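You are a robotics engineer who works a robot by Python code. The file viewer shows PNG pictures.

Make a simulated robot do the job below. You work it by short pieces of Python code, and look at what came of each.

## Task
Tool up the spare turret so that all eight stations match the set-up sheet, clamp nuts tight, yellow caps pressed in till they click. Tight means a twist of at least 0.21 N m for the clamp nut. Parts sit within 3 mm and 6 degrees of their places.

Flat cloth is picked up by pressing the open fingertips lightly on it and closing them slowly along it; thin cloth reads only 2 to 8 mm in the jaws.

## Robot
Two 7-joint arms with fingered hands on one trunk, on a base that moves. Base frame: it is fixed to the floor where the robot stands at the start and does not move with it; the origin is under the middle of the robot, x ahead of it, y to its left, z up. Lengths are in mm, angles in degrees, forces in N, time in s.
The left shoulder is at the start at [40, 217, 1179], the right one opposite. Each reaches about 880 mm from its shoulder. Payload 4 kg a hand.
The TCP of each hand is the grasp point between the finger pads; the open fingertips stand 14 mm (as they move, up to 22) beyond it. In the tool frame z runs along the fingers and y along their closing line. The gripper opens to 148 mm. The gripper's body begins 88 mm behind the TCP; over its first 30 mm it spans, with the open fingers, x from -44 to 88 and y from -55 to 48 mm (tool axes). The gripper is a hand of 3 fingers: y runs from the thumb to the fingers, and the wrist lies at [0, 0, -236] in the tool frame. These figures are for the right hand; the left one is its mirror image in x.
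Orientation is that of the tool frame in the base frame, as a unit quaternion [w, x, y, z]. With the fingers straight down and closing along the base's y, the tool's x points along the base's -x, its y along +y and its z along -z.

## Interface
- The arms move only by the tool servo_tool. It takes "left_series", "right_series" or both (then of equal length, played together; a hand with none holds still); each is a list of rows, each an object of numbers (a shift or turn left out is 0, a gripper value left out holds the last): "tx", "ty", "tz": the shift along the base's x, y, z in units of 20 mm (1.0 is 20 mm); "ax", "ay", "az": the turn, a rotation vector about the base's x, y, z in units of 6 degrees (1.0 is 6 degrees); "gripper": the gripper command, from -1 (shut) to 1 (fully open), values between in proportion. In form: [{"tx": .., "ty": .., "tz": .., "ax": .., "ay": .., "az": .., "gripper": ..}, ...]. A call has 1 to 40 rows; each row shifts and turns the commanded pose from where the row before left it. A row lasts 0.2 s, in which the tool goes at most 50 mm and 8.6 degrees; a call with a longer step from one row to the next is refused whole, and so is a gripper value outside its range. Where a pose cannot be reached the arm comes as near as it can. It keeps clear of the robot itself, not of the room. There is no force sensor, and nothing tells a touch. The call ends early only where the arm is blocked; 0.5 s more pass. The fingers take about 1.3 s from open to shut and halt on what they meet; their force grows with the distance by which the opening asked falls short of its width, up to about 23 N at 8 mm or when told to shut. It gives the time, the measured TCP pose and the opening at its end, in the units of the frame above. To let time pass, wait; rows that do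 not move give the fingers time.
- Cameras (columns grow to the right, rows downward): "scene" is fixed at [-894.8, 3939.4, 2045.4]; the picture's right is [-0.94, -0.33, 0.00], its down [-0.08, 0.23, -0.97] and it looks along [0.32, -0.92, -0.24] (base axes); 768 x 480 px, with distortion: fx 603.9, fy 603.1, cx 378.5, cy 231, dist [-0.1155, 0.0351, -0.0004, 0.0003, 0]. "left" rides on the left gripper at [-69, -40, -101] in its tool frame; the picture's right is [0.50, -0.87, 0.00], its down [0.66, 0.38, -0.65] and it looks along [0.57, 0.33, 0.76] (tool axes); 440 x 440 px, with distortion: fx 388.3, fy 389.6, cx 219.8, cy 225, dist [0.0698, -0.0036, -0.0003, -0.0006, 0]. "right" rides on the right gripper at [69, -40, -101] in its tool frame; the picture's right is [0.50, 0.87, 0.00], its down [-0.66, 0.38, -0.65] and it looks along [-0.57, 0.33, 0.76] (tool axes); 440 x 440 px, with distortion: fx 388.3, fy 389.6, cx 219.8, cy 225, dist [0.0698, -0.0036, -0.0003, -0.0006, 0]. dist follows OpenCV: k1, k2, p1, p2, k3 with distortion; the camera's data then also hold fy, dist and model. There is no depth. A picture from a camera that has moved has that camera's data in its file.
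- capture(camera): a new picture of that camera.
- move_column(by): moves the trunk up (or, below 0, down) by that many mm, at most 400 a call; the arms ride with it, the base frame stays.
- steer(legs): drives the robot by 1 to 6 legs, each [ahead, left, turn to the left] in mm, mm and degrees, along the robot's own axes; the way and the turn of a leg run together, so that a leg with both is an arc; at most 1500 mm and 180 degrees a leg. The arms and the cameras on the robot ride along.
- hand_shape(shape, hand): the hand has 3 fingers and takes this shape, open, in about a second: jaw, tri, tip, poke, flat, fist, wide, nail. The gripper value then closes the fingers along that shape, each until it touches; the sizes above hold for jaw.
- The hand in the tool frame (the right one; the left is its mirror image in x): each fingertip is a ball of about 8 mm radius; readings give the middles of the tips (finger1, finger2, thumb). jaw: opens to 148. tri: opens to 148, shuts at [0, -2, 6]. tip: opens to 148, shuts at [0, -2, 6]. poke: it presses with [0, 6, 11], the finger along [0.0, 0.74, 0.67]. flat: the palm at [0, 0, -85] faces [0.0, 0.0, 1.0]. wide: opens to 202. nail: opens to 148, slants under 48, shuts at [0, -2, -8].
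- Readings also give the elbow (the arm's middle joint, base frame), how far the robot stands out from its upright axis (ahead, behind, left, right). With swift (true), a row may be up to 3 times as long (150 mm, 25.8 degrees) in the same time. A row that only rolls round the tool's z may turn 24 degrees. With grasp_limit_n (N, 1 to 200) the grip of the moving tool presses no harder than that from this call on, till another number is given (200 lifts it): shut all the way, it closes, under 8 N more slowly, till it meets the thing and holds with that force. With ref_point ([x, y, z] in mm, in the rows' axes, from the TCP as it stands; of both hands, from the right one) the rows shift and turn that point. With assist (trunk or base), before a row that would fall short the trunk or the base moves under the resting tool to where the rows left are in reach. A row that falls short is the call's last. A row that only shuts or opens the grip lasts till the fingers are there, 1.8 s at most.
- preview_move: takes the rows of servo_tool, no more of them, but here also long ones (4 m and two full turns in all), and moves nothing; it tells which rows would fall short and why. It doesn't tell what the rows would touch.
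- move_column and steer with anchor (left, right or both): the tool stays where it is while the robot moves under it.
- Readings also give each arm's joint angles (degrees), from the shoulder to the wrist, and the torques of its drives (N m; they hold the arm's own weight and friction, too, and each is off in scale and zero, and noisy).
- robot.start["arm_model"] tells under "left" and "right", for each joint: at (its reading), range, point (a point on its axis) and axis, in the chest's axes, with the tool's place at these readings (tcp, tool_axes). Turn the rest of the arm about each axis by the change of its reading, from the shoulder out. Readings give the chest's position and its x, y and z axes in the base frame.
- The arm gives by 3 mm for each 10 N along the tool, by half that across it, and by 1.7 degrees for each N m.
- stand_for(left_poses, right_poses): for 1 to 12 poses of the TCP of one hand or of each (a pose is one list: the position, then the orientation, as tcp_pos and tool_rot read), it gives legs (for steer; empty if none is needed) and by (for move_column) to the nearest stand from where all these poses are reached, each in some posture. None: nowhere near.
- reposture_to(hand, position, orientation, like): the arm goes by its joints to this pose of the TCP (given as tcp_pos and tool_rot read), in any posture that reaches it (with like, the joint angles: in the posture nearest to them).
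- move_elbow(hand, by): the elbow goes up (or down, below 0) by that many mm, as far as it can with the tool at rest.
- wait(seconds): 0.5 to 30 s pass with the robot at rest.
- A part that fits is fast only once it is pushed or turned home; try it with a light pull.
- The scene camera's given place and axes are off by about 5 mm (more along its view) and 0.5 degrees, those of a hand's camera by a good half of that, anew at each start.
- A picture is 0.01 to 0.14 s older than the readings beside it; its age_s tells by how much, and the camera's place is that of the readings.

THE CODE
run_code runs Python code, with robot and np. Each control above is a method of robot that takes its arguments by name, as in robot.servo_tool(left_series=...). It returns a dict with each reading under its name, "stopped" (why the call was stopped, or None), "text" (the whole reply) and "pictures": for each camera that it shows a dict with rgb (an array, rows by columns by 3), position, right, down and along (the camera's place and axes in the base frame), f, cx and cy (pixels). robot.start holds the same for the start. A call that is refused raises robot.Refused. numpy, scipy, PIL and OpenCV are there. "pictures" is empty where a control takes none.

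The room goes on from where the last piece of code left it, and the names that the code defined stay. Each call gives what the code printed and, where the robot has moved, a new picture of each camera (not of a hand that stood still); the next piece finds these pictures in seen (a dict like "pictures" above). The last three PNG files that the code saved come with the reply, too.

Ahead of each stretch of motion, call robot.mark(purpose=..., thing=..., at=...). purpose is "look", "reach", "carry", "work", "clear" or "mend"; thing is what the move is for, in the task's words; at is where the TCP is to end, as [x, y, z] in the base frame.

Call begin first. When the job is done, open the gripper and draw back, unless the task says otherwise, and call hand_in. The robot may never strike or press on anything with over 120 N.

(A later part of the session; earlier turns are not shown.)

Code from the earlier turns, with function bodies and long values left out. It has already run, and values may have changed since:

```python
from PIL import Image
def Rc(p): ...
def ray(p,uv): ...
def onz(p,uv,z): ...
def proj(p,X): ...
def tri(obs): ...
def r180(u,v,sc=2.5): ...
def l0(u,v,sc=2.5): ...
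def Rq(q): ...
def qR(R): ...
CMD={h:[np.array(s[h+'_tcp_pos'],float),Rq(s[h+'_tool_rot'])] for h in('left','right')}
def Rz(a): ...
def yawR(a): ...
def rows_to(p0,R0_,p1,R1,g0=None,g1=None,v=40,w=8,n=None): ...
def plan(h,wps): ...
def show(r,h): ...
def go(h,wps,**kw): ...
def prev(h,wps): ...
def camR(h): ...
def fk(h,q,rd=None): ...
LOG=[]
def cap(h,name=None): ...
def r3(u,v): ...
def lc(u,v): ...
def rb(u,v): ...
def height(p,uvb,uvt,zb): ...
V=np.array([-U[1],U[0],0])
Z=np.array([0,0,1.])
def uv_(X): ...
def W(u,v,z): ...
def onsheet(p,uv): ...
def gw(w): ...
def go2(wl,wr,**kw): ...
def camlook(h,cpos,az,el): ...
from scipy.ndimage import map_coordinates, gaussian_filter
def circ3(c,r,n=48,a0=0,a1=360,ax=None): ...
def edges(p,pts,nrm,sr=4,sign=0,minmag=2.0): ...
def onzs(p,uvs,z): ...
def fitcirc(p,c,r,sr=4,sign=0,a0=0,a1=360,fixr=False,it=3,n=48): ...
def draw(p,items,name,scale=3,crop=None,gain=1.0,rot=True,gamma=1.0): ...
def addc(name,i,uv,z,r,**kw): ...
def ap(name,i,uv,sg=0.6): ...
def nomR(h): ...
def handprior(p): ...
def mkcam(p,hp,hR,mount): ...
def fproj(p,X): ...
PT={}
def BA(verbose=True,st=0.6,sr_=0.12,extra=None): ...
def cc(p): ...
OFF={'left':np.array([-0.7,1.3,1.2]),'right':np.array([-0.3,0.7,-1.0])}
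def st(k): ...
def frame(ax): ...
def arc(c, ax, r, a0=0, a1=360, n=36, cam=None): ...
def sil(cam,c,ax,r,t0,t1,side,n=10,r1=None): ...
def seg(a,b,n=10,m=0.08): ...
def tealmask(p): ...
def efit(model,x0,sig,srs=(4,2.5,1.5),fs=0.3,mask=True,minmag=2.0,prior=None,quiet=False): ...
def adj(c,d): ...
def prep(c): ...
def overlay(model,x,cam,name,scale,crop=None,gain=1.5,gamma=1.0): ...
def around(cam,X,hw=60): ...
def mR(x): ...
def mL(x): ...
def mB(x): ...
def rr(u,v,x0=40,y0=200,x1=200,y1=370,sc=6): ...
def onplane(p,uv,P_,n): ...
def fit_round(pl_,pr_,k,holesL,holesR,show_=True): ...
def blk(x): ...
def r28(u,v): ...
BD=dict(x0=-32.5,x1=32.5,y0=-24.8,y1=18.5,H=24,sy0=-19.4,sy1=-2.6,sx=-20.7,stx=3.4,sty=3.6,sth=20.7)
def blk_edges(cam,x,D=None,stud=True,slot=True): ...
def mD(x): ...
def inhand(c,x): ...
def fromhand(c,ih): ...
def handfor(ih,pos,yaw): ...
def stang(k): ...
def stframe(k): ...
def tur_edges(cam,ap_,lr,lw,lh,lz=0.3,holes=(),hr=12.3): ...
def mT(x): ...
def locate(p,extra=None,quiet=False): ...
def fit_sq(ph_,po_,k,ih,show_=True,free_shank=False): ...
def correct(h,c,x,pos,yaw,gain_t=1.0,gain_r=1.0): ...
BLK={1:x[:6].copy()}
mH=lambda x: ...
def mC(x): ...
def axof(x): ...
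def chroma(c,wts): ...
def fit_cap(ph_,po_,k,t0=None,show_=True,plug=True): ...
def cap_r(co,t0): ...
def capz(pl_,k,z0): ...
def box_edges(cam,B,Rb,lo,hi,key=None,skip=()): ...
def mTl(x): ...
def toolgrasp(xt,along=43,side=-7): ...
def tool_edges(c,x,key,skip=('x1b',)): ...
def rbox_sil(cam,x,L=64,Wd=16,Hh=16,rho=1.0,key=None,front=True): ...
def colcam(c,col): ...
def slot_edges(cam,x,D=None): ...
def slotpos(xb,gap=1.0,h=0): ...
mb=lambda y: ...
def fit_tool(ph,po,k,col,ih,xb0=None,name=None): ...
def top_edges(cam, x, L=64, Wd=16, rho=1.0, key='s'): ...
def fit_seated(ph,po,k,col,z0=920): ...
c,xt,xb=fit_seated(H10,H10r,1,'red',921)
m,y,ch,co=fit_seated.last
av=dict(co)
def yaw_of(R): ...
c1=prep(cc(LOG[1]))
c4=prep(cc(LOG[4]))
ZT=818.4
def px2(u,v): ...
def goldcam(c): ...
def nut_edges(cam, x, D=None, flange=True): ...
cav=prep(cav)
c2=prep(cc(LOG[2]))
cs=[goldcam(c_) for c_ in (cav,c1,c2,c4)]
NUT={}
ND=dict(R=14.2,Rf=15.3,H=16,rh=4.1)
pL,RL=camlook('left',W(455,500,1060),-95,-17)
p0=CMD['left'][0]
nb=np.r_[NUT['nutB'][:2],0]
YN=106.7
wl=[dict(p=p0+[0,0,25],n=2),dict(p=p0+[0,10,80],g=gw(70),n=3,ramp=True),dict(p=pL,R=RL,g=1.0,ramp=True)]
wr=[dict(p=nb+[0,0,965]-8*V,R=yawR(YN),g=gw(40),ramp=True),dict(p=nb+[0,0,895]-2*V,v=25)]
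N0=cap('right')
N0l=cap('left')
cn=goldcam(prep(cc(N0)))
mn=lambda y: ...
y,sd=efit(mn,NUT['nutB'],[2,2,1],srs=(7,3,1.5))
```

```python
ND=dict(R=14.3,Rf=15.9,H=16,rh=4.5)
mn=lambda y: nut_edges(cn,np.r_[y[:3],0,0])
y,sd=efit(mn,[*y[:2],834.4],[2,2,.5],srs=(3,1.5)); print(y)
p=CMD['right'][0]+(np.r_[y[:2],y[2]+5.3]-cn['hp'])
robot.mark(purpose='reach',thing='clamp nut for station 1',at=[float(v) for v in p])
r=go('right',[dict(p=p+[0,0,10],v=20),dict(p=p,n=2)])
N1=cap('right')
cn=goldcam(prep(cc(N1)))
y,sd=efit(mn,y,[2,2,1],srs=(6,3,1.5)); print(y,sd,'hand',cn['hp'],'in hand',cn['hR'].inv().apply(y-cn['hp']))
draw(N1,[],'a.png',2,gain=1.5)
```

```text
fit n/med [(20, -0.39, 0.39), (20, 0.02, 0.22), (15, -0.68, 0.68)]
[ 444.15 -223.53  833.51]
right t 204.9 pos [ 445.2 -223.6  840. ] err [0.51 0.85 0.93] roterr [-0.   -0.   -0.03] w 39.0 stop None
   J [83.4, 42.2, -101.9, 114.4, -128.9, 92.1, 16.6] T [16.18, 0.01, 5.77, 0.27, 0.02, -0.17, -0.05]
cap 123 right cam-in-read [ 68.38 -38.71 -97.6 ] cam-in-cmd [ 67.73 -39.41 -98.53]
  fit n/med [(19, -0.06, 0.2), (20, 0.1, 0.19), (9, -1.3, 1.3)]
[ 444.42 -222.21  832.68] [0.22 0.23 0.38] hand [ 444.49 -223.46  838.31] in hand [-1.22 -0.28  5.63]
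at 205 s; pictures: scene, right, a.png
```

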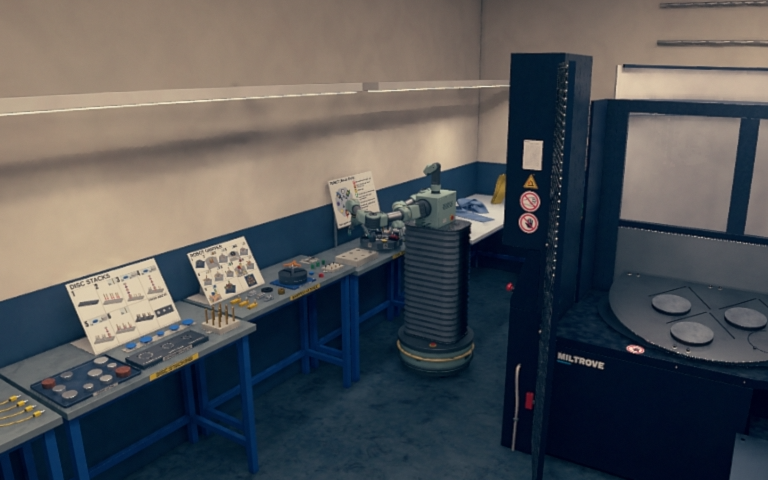

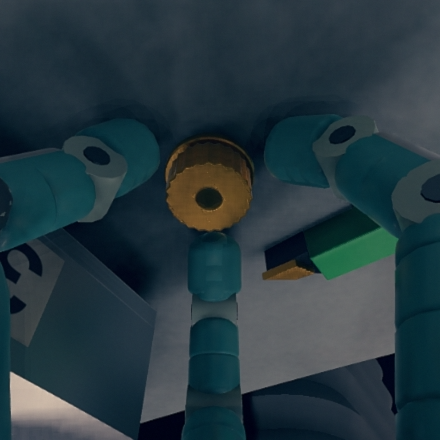

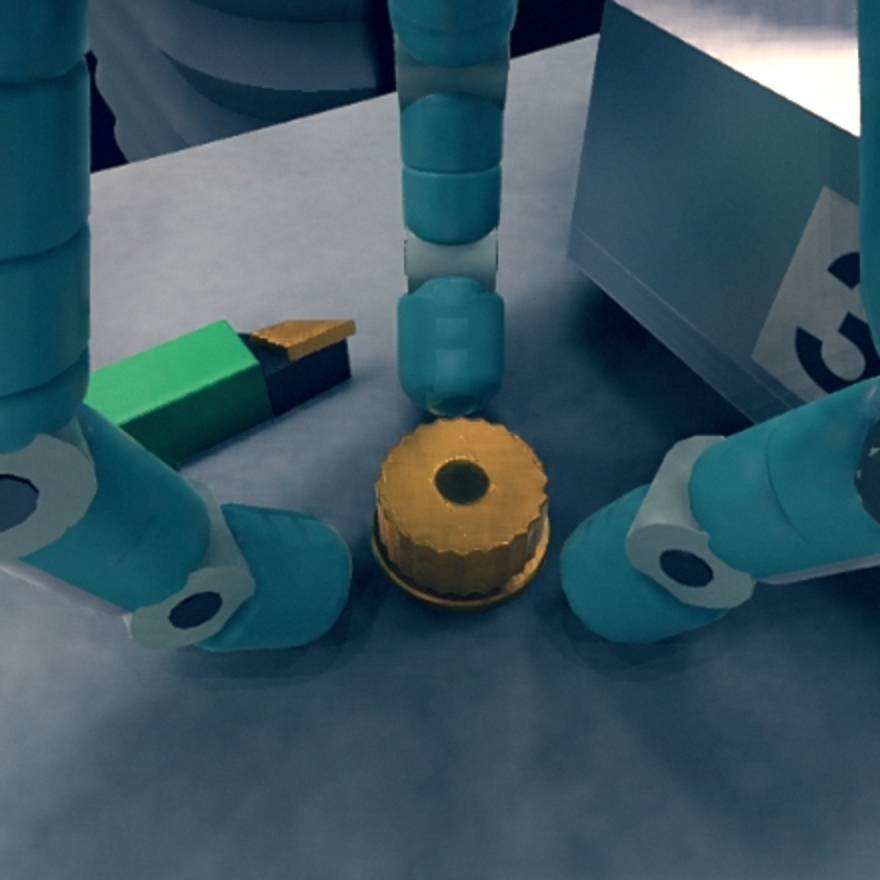

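```python
p=CMD['right'][0]+[0,0.4,0.3]
r=go('right',[dict(p=p,g=-1,n=1),dict(p=p,n=1)],grasp_limit_n=12)
N2=cap('right'); print(r['right_fingertips'])
robot.mark(purpose='carry',thing='clamp nut to station 1',at=[float(v) for v in p+[0,0,70]])
r=go('right',[dict(p=p+[0,0,12],n=2),dict(p=p+[0,0,75]-3*V,v=30)])
N3=cap('right');N3l=cap('left')
for P_ in (N2,N3):
    cn=goldcam(prep(cc(P_)))
    mn=lambda y: nut_edges(cn,y)
    y,sd=efit(mn,np.r_[cn['hp']-[0,0,5],0,0],[2,2,1.5,2,2],srs=(6,3,1.5)); print(y,sd,'hand',cn['hp'],'in hand',cn['hR'].inv().apply(y[:3]-cn['hp']),cn['hR'].inv().apply(axof(y[3:]))*57.3)
overlay(mn,y,cn,'b.png',7,around(cn,y[:3]-[0,0,8],70),gain=1.8)
```

```text
right t 206.4 pos [ 445.1 -224.3  838.9] err [ 0.41 -0.25 -0.47] roterr [-0.   -0.   -0.03] w 24.2 stop None
   J [83.4, 42.1, -101.8, 114.3, -128.9, 92.1, 16.6] T [16.72, -0.14, 5.9, 0.62, 0.04, -0.13, -0.04]
cap 124 right cam-in-read [ 67.59 -39.57 -98.6 ] cam-in-cmd [ 67.97 -39.86 -98.13]
[[16.0, 9.4, 5.3], [-16.8, 10.7, 7.0], [-0.2, -20.4, 5.6]]
right t 207.9 pos [ 445.8 -226.7  916.3] err [1.8  0.27 1.93] roterr [-0.07 -0.09 -0.03] w 24.4 stop None
   J [92.2, 43.7, -98.9, 117.2, -122.5, 99.1, 13.2] T [17.51, -1.21, 6.29, -0.38, 0.15, -0.03, -0.08]
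cap 125 right cam-in-read [ 68.44 -37.81 -98.15] cam-in-cmd [  68.56  -39.46 -100.23]
cap 126 left cam-in-read [ -70.1   -40.33 -102.71] cam-in-cmd [ -69.81  -40.62 -102.58]
  fit n/med [(13, -0.02, 0.13), (20, 0.09, 0.15), (11, -0.54, 0.63)]
[ 443.19 -221.17  830.2     2.49   -0.58] [0.16 0.17 0.3  0.57 0.56] hand [ 444.69 -223.65  837.72] in hand [-2.8   0.72  7.53] [  1.25  -2.22 -57.24]
  fit n/med [(16, -0.1, 0.17), (20, -0.03, 0.16), (10, 0.05, 0.11)]
[ 444.27 -225.28  909.89   -0.37    1.35] [0.12 0.13 0.23 0.54 0.54] hand [ 444.58 -226.66  914.97] in hand [-1.42 -0.1   5.09] [ -1.37  -0.06 -57.28]
at 208 s; pictures: scene, right, b.png
```

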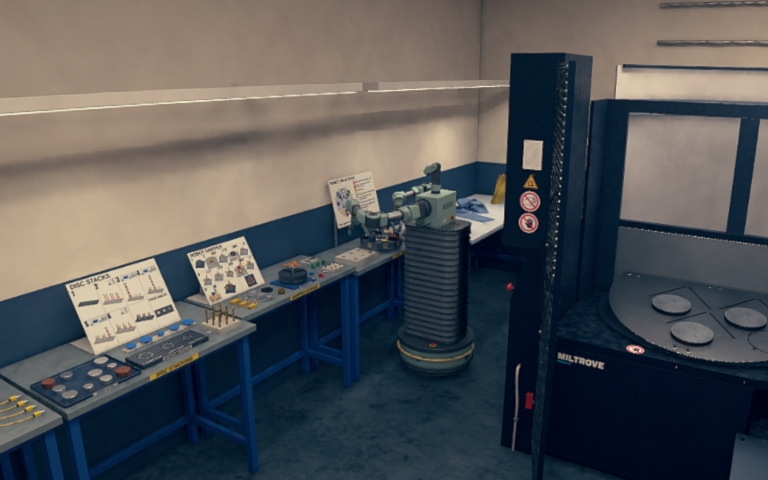

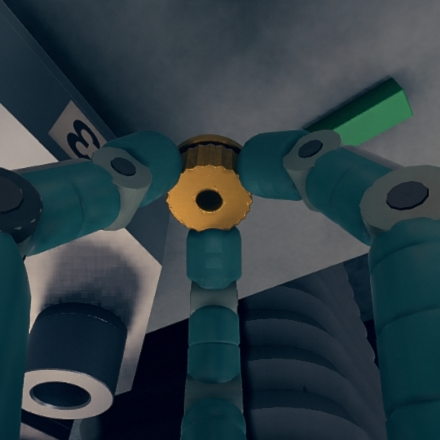

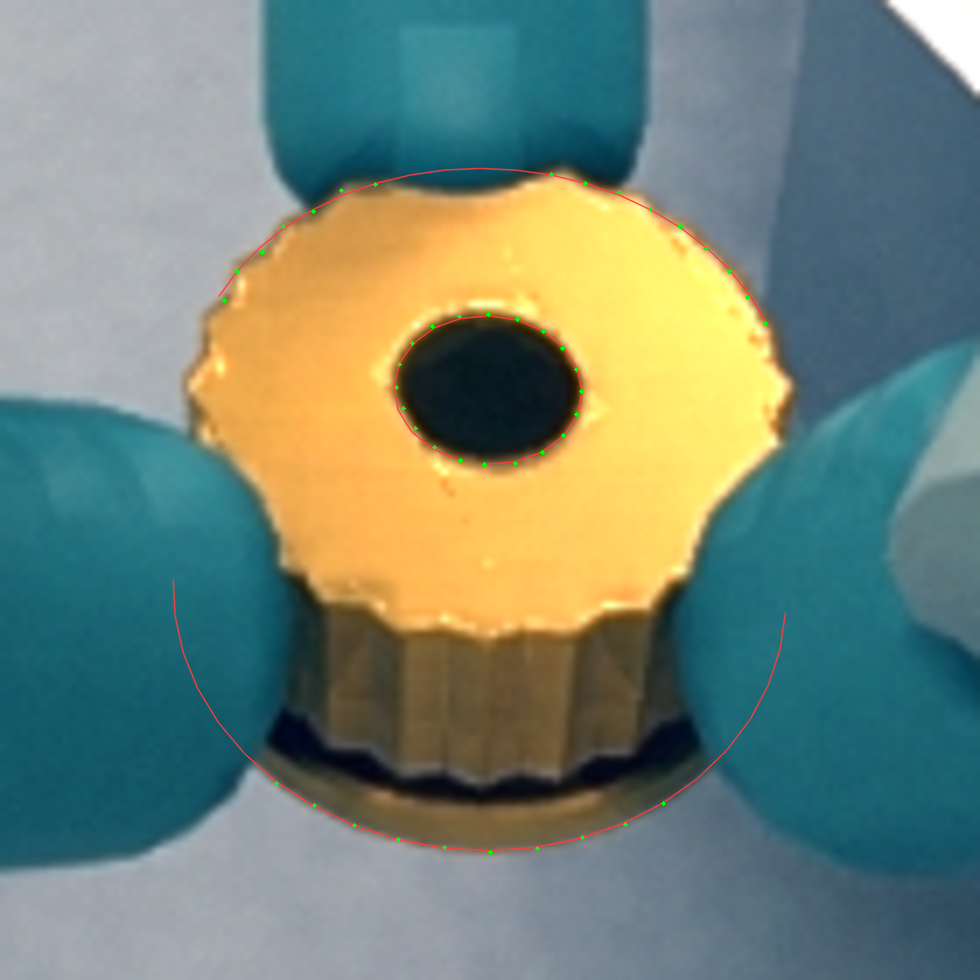

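```python
def studtop(k,xb=None): return blk(BLK[k] if xb is None else xb)([BD['stx'],BD['sty'],BD['sth']])
IHN=np.array([-0.8,-0.3,4.5])
def nuthand(k,yaw,h):  # TCP for nut bottom h above stud top
    R=yawR(yaw); return studtop(k)+[0,0,h+16]-R.apply(IHN)-OFF['right'],R
p,R=nuthand(1,300,7); p0=CMD['right'][0]
wr=[dict(p=p0+[0,5,50],R=yawR(145),w=8.4),dict(p=(p0+p)/2*[1,1,0]+[0,0,985],R=yawR(205),w=8.4),dict(p=p+[0,0,16],R=yawR(275),w=8.4),dict(p=p,R=R,w=8.4)]
robot.mark(purpose='carry',thing='clamp nut onto the stud of station 1',at=[float(v) for v in p])
rr=prev('right',wr)
```

```text
25 every row is in reach
right fingertips at the last pose, as now bent (base frame): [[405.0, -3.0, 957.0], [423.0, -32.0, 956.0], [388.0, -31.0, 956.0]]
at 208 s; pictures: scene
```

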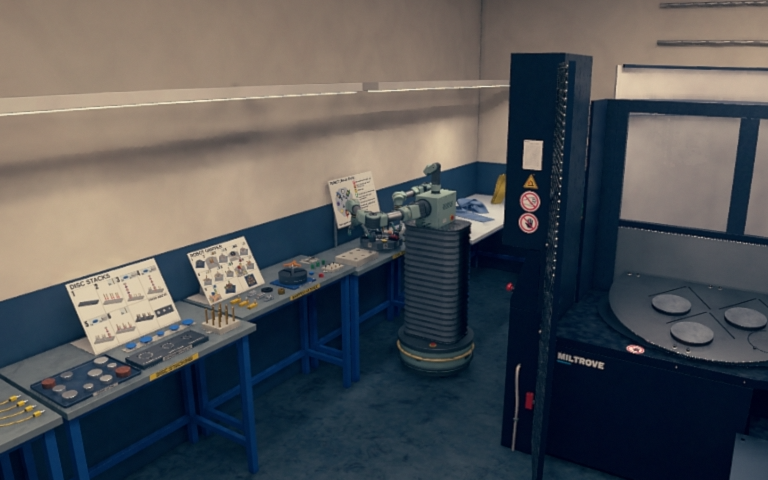

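```python
r=go('right',wr)
N4=cap('right');N4l=cap('left')
Image.fromarray(np.hstack([draw(N4,[],None,2,gain=1.8,gamma=.8),draw(N4l,[],None,2,gain=1.5)])).save('a.png')
cl=locate(N4l)
draw(cl,[],'b.png',8,around(cl,studtop(1),55),gain=2,gamma=.8)
```

```text
right t 213.4 pos [403.6 -20.7 960.8] err [-1.01  0.27 -0.27] roterr [-0.24  0.27 -0.1 ] w 24.6 stop None
   J [108.1, 11.6, -106.4, 121.6, -104.9, 83.6, -141.3] T [17.57, 0.26, 5.21, -1.81, 0.21, -0.16, -0.09]
cap 127 right cam-in-read [  68.66  -39.39 -100.15] cam-in-cmd [  69.59  -39.4  -100.03]
cap 128 left cam-in-read [ -70.02  -40.3  -102.65] cam-in-cmd [ -69.69  -40.68 -102.53]
locate left [0.18, 1.45, -0.98, -0.02, 0.06, -0.02] sd [0.34, 0.26, 0.3] n 219 hand-cmd [ 0.93  2.05 -0.41]
at 213 s; pictures: scene, right, a.png, b.png
```

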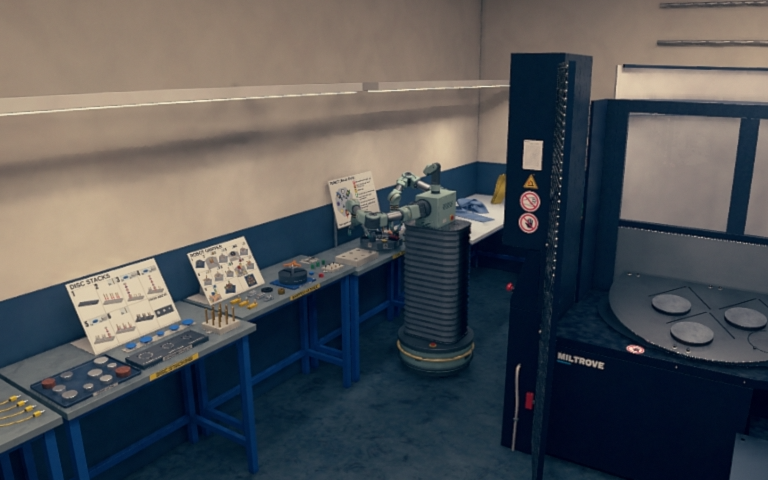

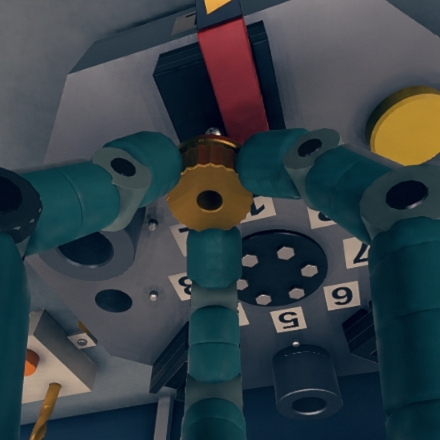

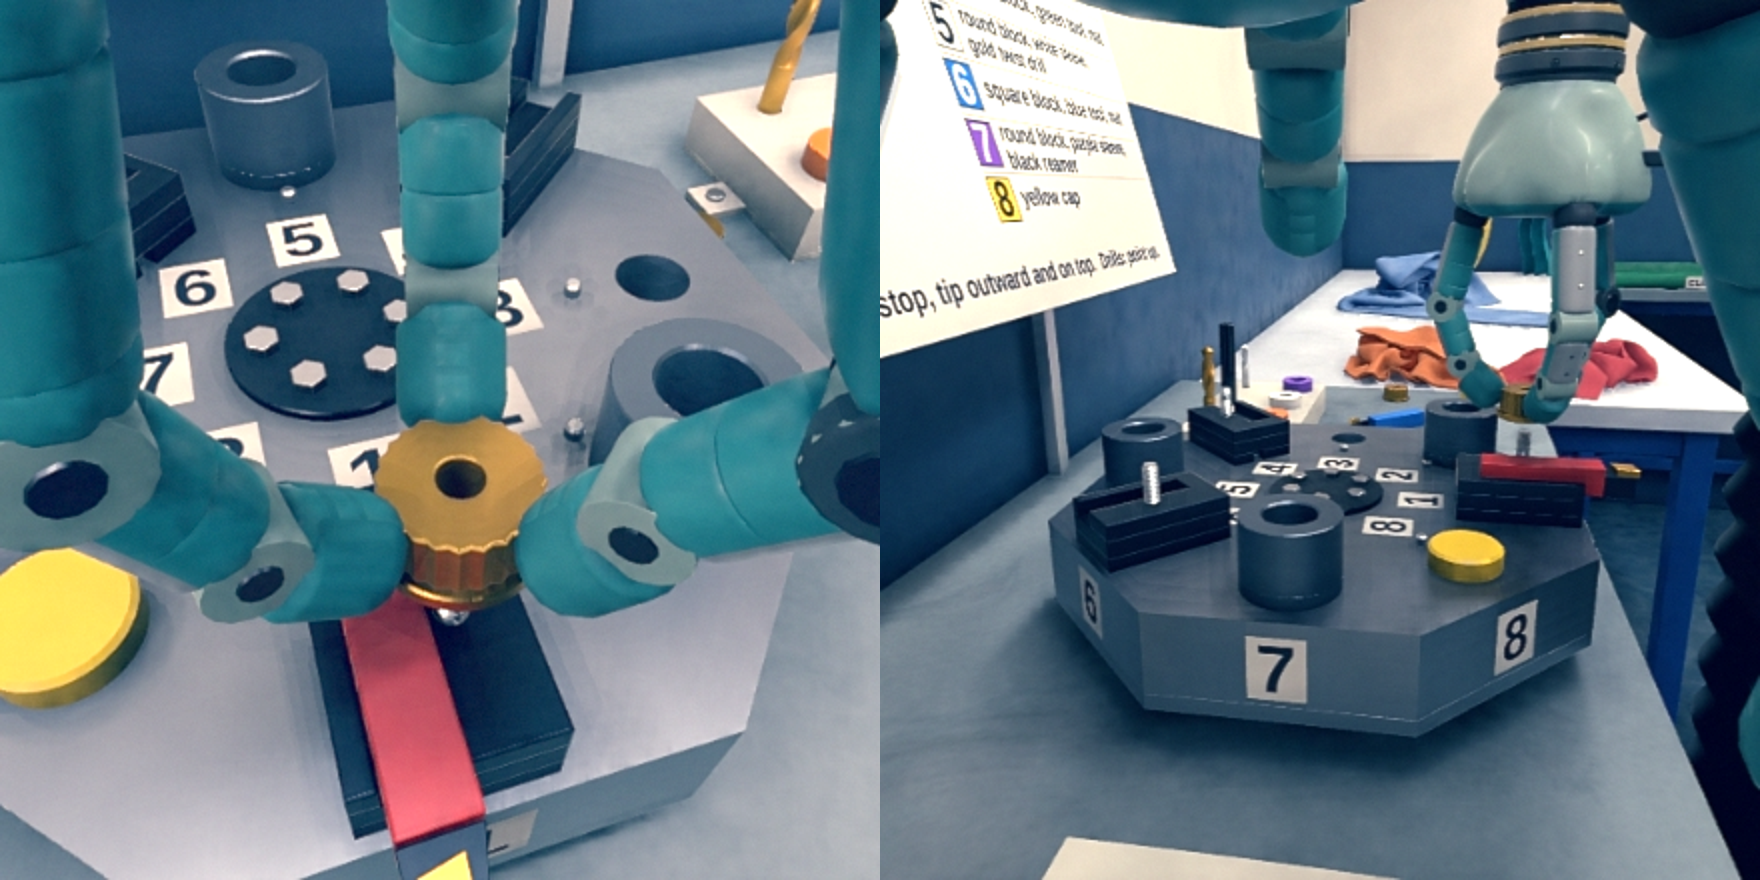

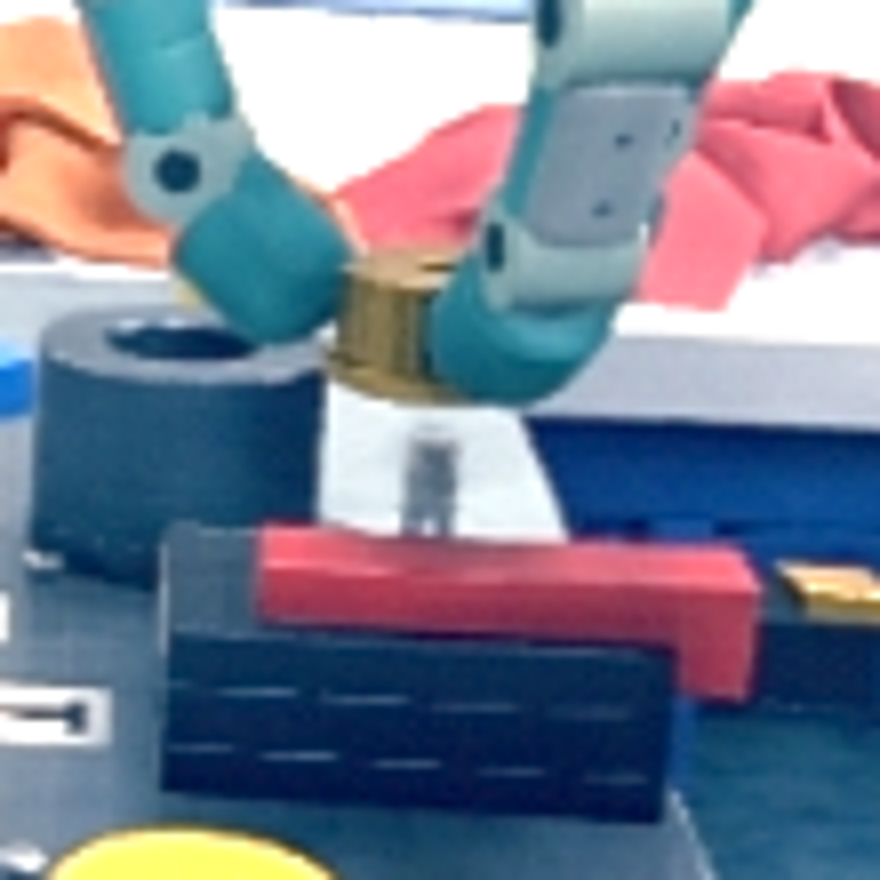

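```python
SEAT={1:xt.copy()}; SCOL={1:'red',4:'green',6:'blue'}
def fit_nut(ph,po,k,ih=None,verbose=True):
    ih=IHN if ih is None else ih
    ch=prep(cc(ph)); co=locate(po,quiet=True) if po is not None else None
    xb=BLK[k].copy(); xb[4:]=0
    chg=goldcam(ch); cog=goldcam(co) if co is not None else None; chc=colcam(ch,SCOL[k])
    base=[Pw for _,Pw in turret_model(ch)] if 'turret_model' in globals() else []
    def m(y):
        c=adj(ch,y[:6]); cg=adj(chg,y[:6])
        t=c['hp']+c['hR'].apply(y[6:9]); x=np.r_[t,y[9:11]]
        out=blk_edges(c,xb,stud=False)+top_edges(adj(chc,y[:6]),SEAT[k])+nut_edges(cg,x)
        out.append((c,arc(studtop(k)-[0,0,BD['sth']],Z,4,-70,70,8,cam=c)))
        if co is not None:
            ax=axof(x[3:5])
            out+=[(cog,arc(t-ax*15.5,ax,ND['Rf'],-80,80,16,cam=cog)),(cog,arc(t,ax,ND['R'],110,250,12,cam=cog))]
        return out
    y0=np.r_[np.zeros(6),ih,0,0]
    y,sd=efit(m,y0,[1,1,.8,.15,.15,.15,.5,.5,1,1.5,1.5],srs=(5,3,1.5,1.2),quiet=not verbose)
    c=adj(ch,y[:6]); t=c['hp']+c['hR'].apply(y[6:9]); bot=t-16*axof(y[9:11]); s=studtop(k)
    print('camadj',y[:6],'inhand',y[6:9],'tilt',y[9:11],'sd',sd[:3],sd[6:]); print('bottom - stud top',bot-s,'top',t,'hand-cmd',c['hp']-ph['cmd'][0])
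    fit_nut.last=(m,y,ch,co)
    return c,np.r_[t,y[9:11]],bot-s
c,xn,d=fit_nut(N4,N4l,1)
m,y,ch,co=fit_nut.last
overlay(m,y,ch,'a.png',4,(100,0,340,260),gain=2.2,gamma=0.7)
overlay(m,y,co,'b.png',12,around(co,studtop(1),36),gain=2,gamma=.8)
```

```text
fit n/med [0, (8, -0.08, 0.1), (9, 0.16, 0.16), (6, 0.12, 0.12), (6, 0.0, 0.03), (6, -0.09, 0.09), (12, -0.56, 0.56), 0, 0, (11, -0.12, 0.22), (10, -0.19, 0.19), (8, -0.06, 0.15), (6, 0.03, 0.13), (15, -0.02, 0.21), (3, -0.06, 0.13)]
camadj [ 0.16 -0.56  0.39 -0.05 -0.01 -0.  ] inhand [-0.75 -0.07  4.16] tilt [ 1.18 -0.78] sd [0.15 0.13 0.19] [0.15 0.08 0.2  0.51 0.59]
bottom - stud top [-0.41 -0.57  8.  ] top [404.37 -21.89 956.56] hand-cmd [-0.53 -0.22 -0.35]
at 213 s; pictures: a.png, b.png
```

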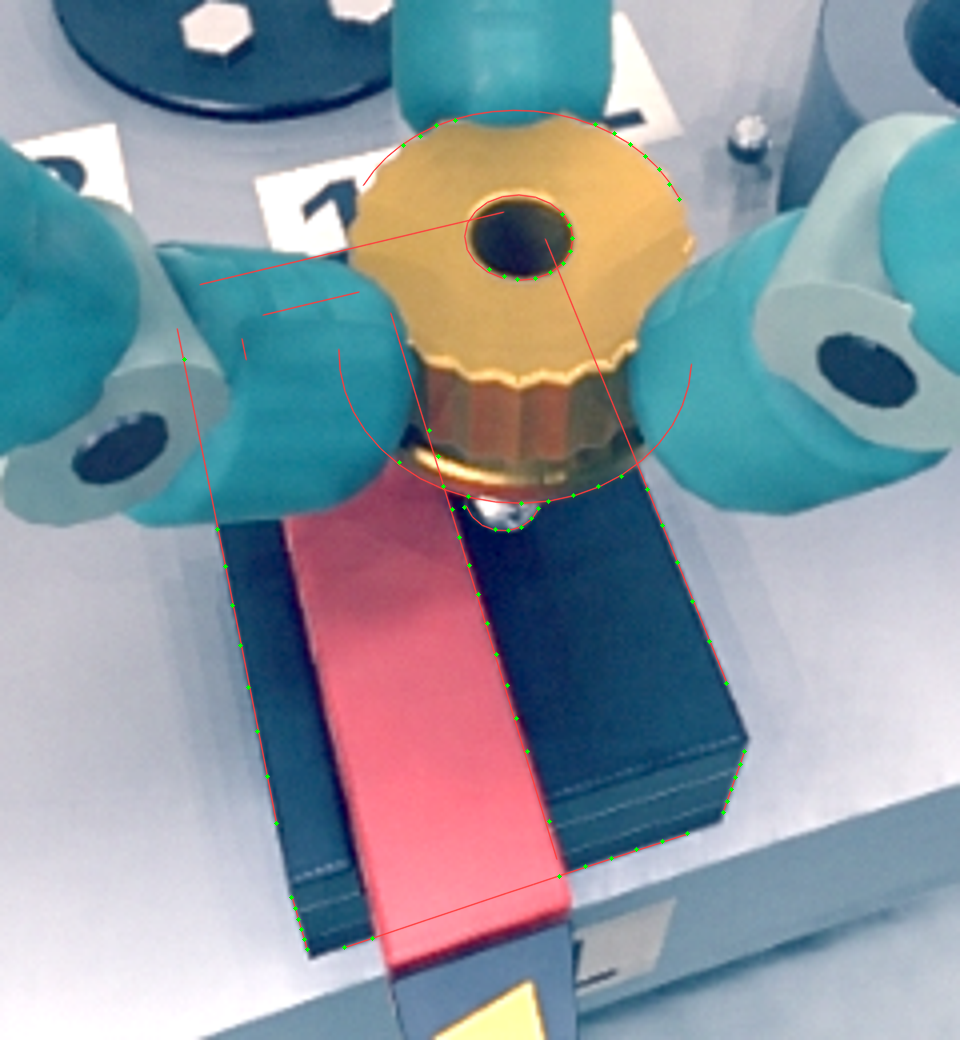

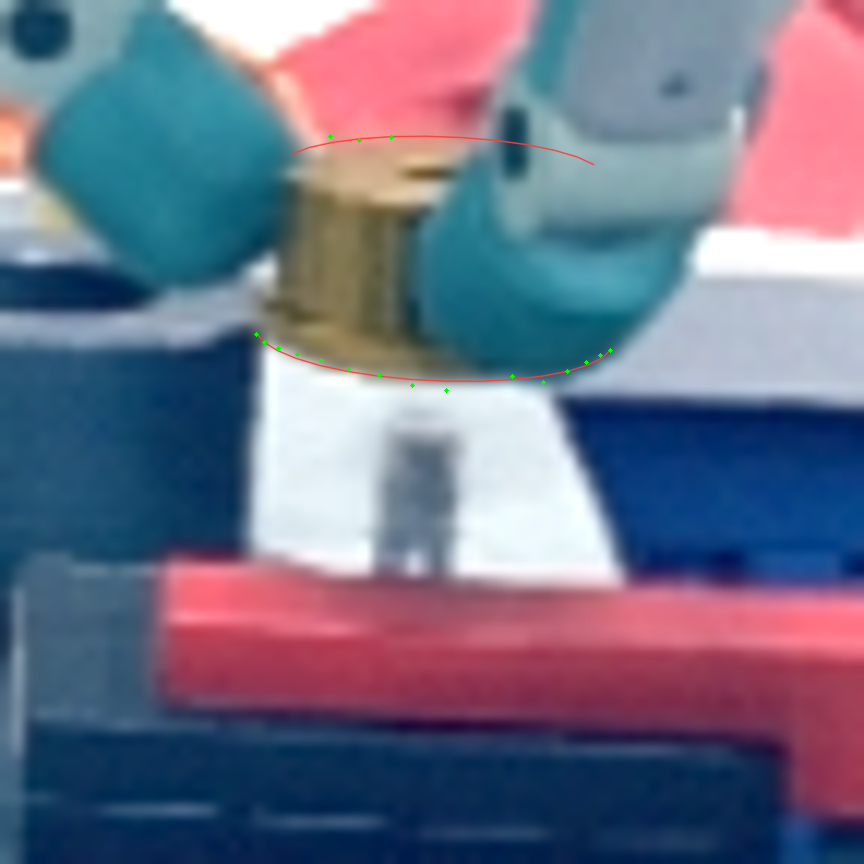

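```python
IHN=y[6:9].copy()
p0=CMD['right'][0]; p1=p0+[0.3,0.6,-6]; p2=p1+[0,0,-7]
r=go('right',[dict(p=p1,n=2),dict(p=p2,n=4)])
N5=cap('right');N5l=cap('left')
c,xn,d=fit_nut(N5,N5l,1)
m,y,ch,co=fit_nut.last
overlay(m,y,ch,'a.png',4,(100,0,340,260),gain=2.2,gamma=0.7)
overlay(m,y,co,'b.png',12,around(co,studtop(1),36),gain=2,gamma=.8)
```

```text
right t 215.1 pos [405.7 -19.4 949.4] err [0.79 0.97 1.33] roterr [-0.24  0.27 -0.26] w 23.4 stop None
   J [106.7, 11.1, -107.6, 121.4, -106.5, 82.7, -140.2] T [16.63, 0.11, 5.78, -1.51, 0.11, -0.12, -0.04]
cap 129 right cam-in-read [ 69.19 -40.7  -98.74] cam-in-cmd [  69.94  -38.61 -100.23]
cap 130 left cam-in-read [ -69.98  -40.27 -102.74] cam-in-cmd [ -69.77  -40.71 -102.59]
  fit n/med [(8, -0.0, 0.05), (7, -0.1, 0.1), (7, 0.22, 0.22), (3, 0.07, 0.07), (6, 0.09, 0.09), (6, -0.18, 0.18), (9, -0.58, 0.59), (4, 0.7, 0.7), 0, (13, -0.11, 0.36), (8, -0.19, 0.19), (7, -0.07, 0.19), 0, (15, 0.05, 0.27), (6, 0.01, 0.11)]
camadj [-0.31 -0.8  -0.22 -0.04 -0.02 -0.02] inhand [-0.69 -0.43  4.8 ] tilt [-0.68 -0.43] sd [0.13 0.11 0.14] [0.13 0.09 0.17 0.82 0.56]
bottom - stud top [ 0.66  0.18 -5.37] top [404.93 -21.05 943.2 ] hand-cmd [ 0.08  0.15 -0.08]
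at 215 s; pictures: scene, right, a.png, b.png
```

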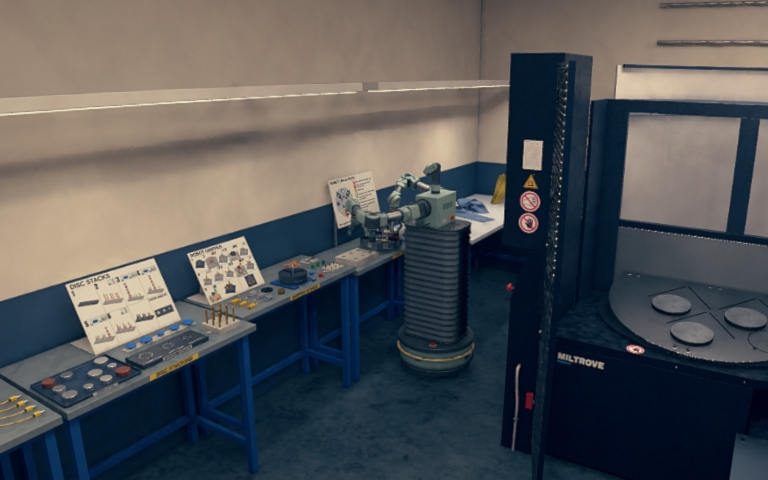

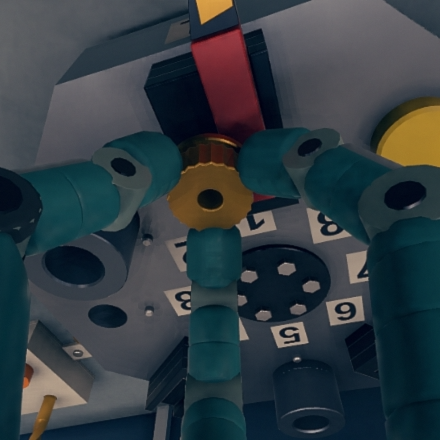

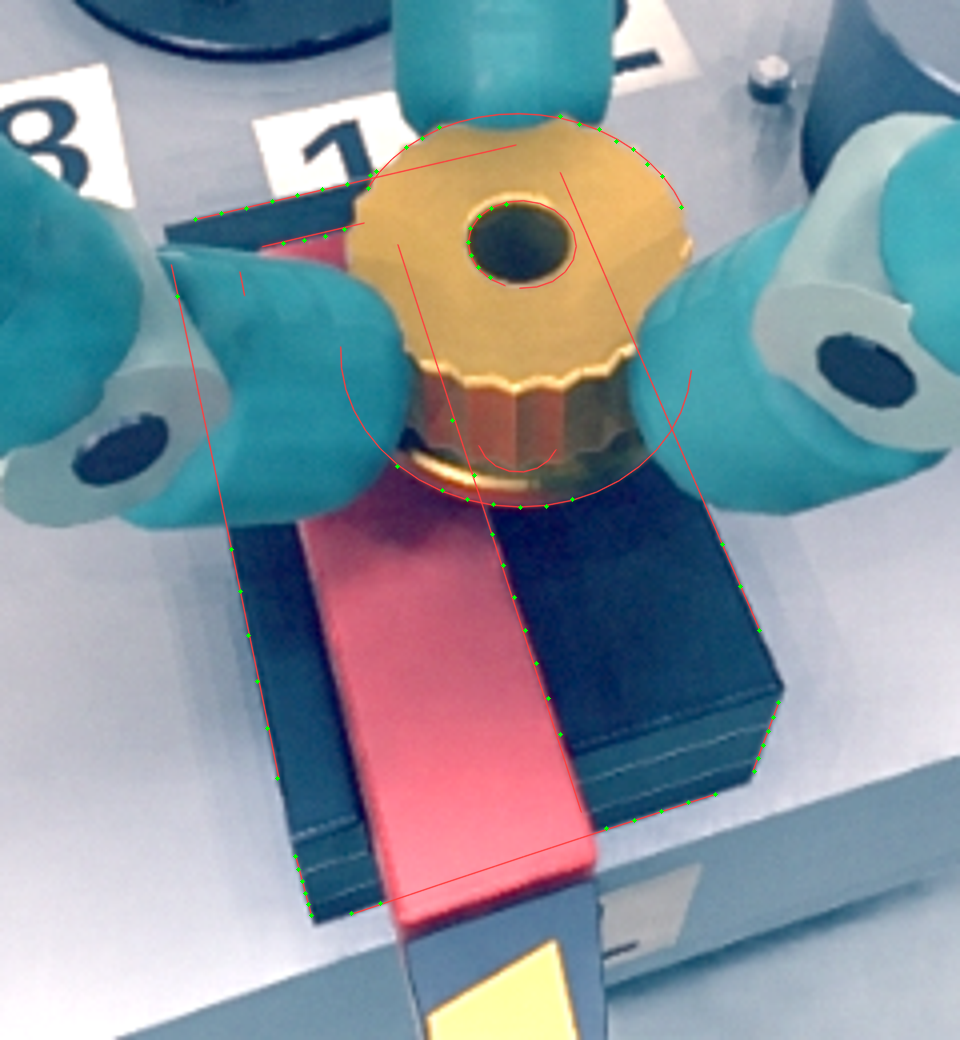

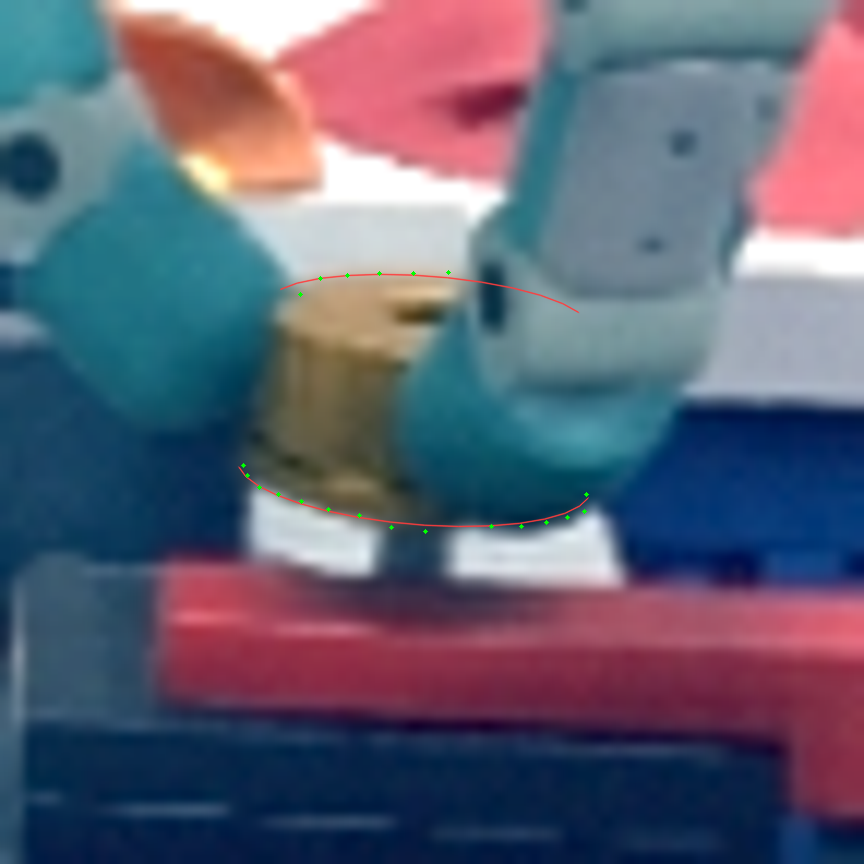

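```python
p3=CMD['right'][0]+[-0.3,0,-3]
r=go('right',[dict(p=p3,n=3)])
N6=cap('right');N6l=cap('left')
c,xn,d=fit_nut(N6,N6l,1)
m,y,ch,co=fit_nut.last
Image.fromarray(np.hstack([draw(P_,[],None,6,(150,110,270,250),gain=2.2,gamma=0.7) for P_ in (N5,N6)])).save('a.png')
Image.fromarray(np.hstack([draw(P_,[],None,10,around(co,studtop(1),36),gain=2,gamma=0.8) for P_ in (N5l,N6l)])).save('b.png')
```

```text
right t 216.1 pos [405.9 -20.7 946.7] err [ 1.29 -0.33  1.63] roterr [-0.24  0.27 -0.26] w 24.3 stop None
   J [106.5, 11.1, -107.8, 121.5, -106.9, 82.5, -140.1] T [16.76, 1.3, 5.04, -2.21, -0.2, -0.11, -0.11]
cap 131 right cam-in-read [ 69.59 -41.4  -98.43] cam-in-cmd [  68.97  -39.52 -100.23]
cap 132 left cam-in-read [ -70.02  -40.3  -102.65] cam-in-cmd [ -69.93  -40.45 -102.71]
  fit n/med [(9, -0.03, 0.08), (8, -0.16, 0.17), (6, 0.18, 0.18), (3, -0.04, 0.07), (6, 0.08, 0.08), (6, -0.19, 0.19), (5, -0.51, 0.51), (5, 0.77, 0.77), 0, (15, -0.26, 0.42), (11, -0.13, 0.13), (8, -0.06, 0.14), 0, (12, -0.14, 0.33), (6, 0.01, 0.08)]
camadj [-0.66  0.27  0.14  0.01 -0.02 -0.02] inhand [-0.56 -0.31  4.4 ] tilt [ 0.66 -1.06] sd [0.13 0.11 0.15] [0.11 0.09 0.18 0.64 0.48]
bottom - stud top [-0.26  0.25 -7.48] top [404.38 -21.16 941.09] hand-cmd [-0.22 -0.14  0.42]
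at 216 s; pictures: scene, a.png, b.png
```

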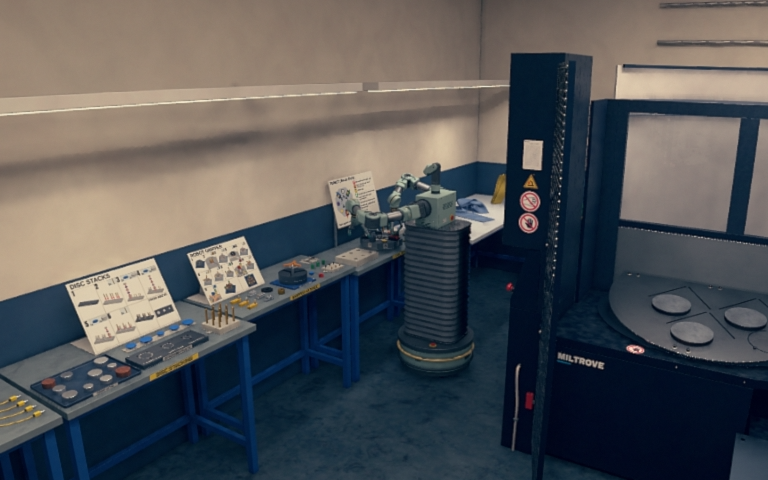

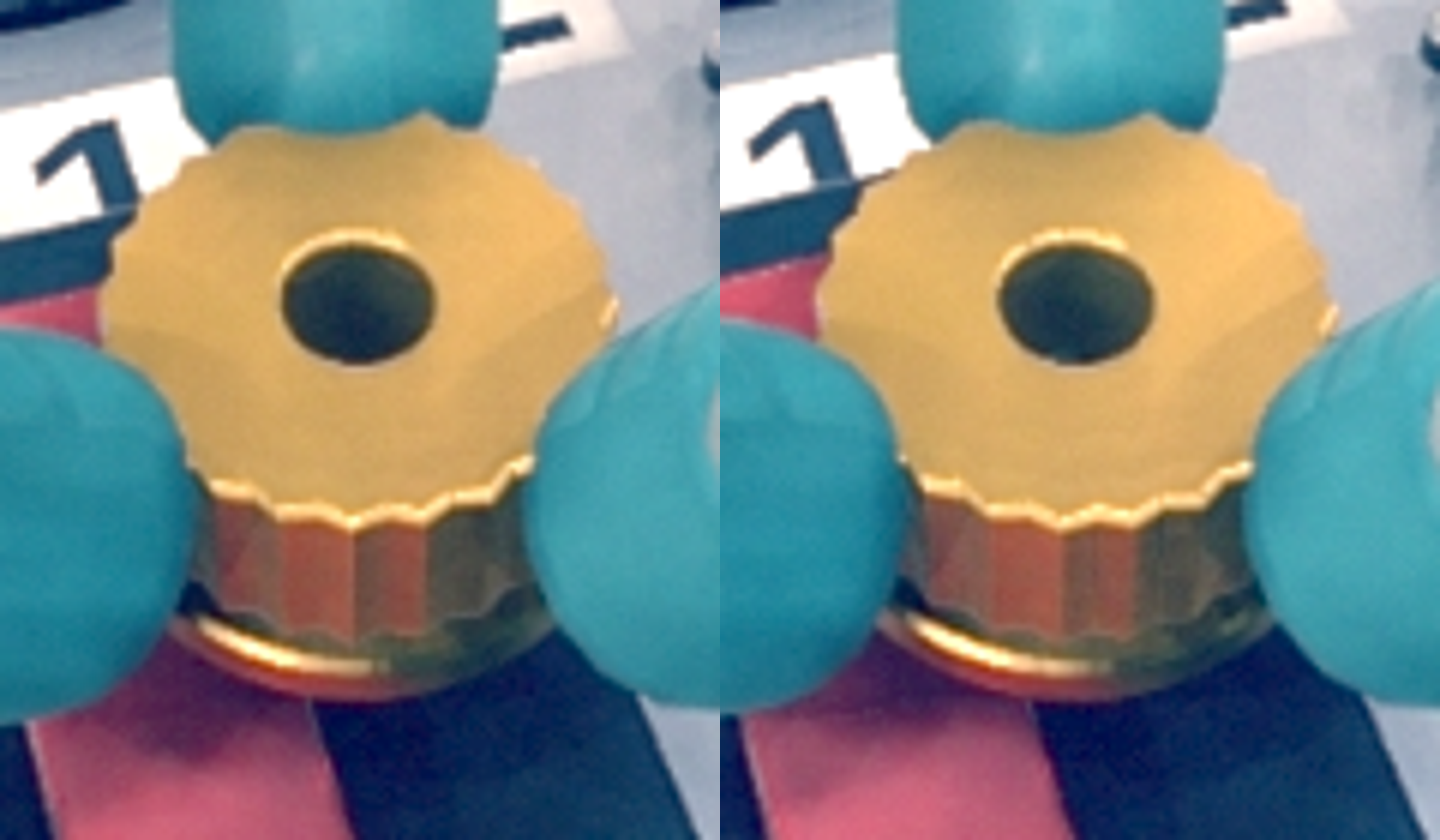

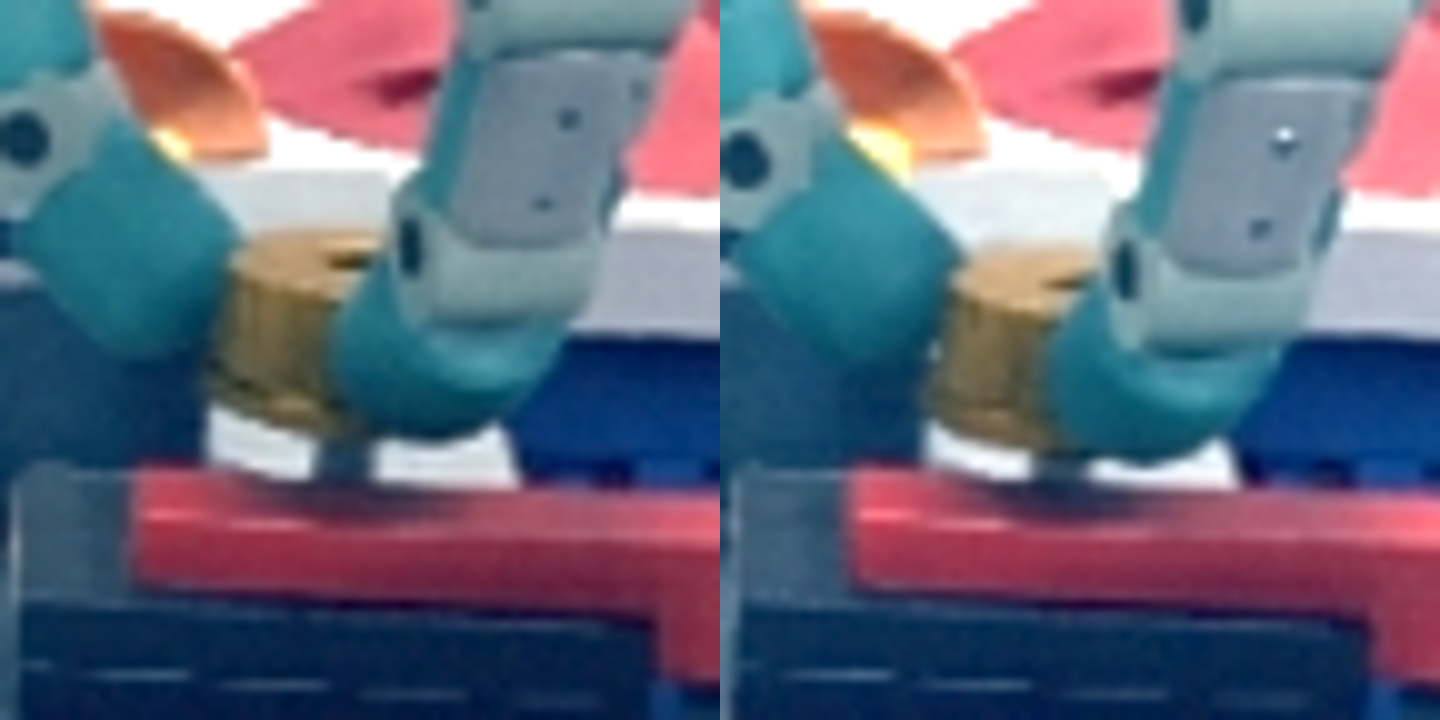

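```python
p3=CMD['right'][0]+[0,0,-2]
r=go('right',[dict(p=p3,n=2)])
N7=cap('right');N7l=cap('left')
c,xn,d=fit_nut(N7,N7l,1)
m,y,ch,co=fit_nut.last
Image.fromarray(np.hstack([draw(P_,[],None,6,(150,110,270,250),gain=2.2,gamma=0.7) for P_ in (N6,N7)])).save('a.png')
Image.fromarray(np.hstack([draw(P_,[],None,10,around(co,studtop(1),36),gain=2,gamma=0.8) for P_ in (N6l,N7l)])).save('b.png')
```

```text
right t 216.7 pos [406.  -20.7 946.2] err [ 1.39 -0.33  3.13] roterr [-0.14  0.21 -0.26] w 24.7 stop None
   J [106.4, 11.1, -107.9, 121.5, -107.0, 82.4, -140.0] T [15.52, 0.89, 3.91, -1.45, -0.14, -0.04, 0.0]
cap 133 right cam-in-read [ 70.21 -41.74 -99.23] cam-in-cmd [  69.44  -39.94 -102.53]
cap 134 left cam-in-read [ -70.02  -40.3  -102.65] cam-in-cmd [ -69.81  -40.5  -102.66]
  fit n/med [(9, -0.07, 0.09), (7, -0.12, 0.12), (7, 0.14, 0.17), (3, -0.02, 0.02), (6, 0.08, 0.08), (6, -0.16, 0.16), (3, -0.46, 0.46), (5, 0.73, 0.73), 0, (12, -0.25, 0.31), (13, -0.21, 0.21), (7, -0.01, 0.08), 0, (10, -0.12, 0.19), (6, 0.07, 0.1)]
camadj [-0.62  0.13 -0.34  0.   -0.01  0.  ] inhand [-0.55 -0.35  3.94] tilt [ 1.09 -0.92] sd [0.13 0.11 0.14] [0.11 0.09 0.17 0.61 0.5 ]
bottom - stud top [-0.39  0.22 -7.45] top [404.37 -21.15 941.11] hand-cmd [-0.21 -0.12  1.97]
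at 217 s; pictures: scene, a.png, b.png
```

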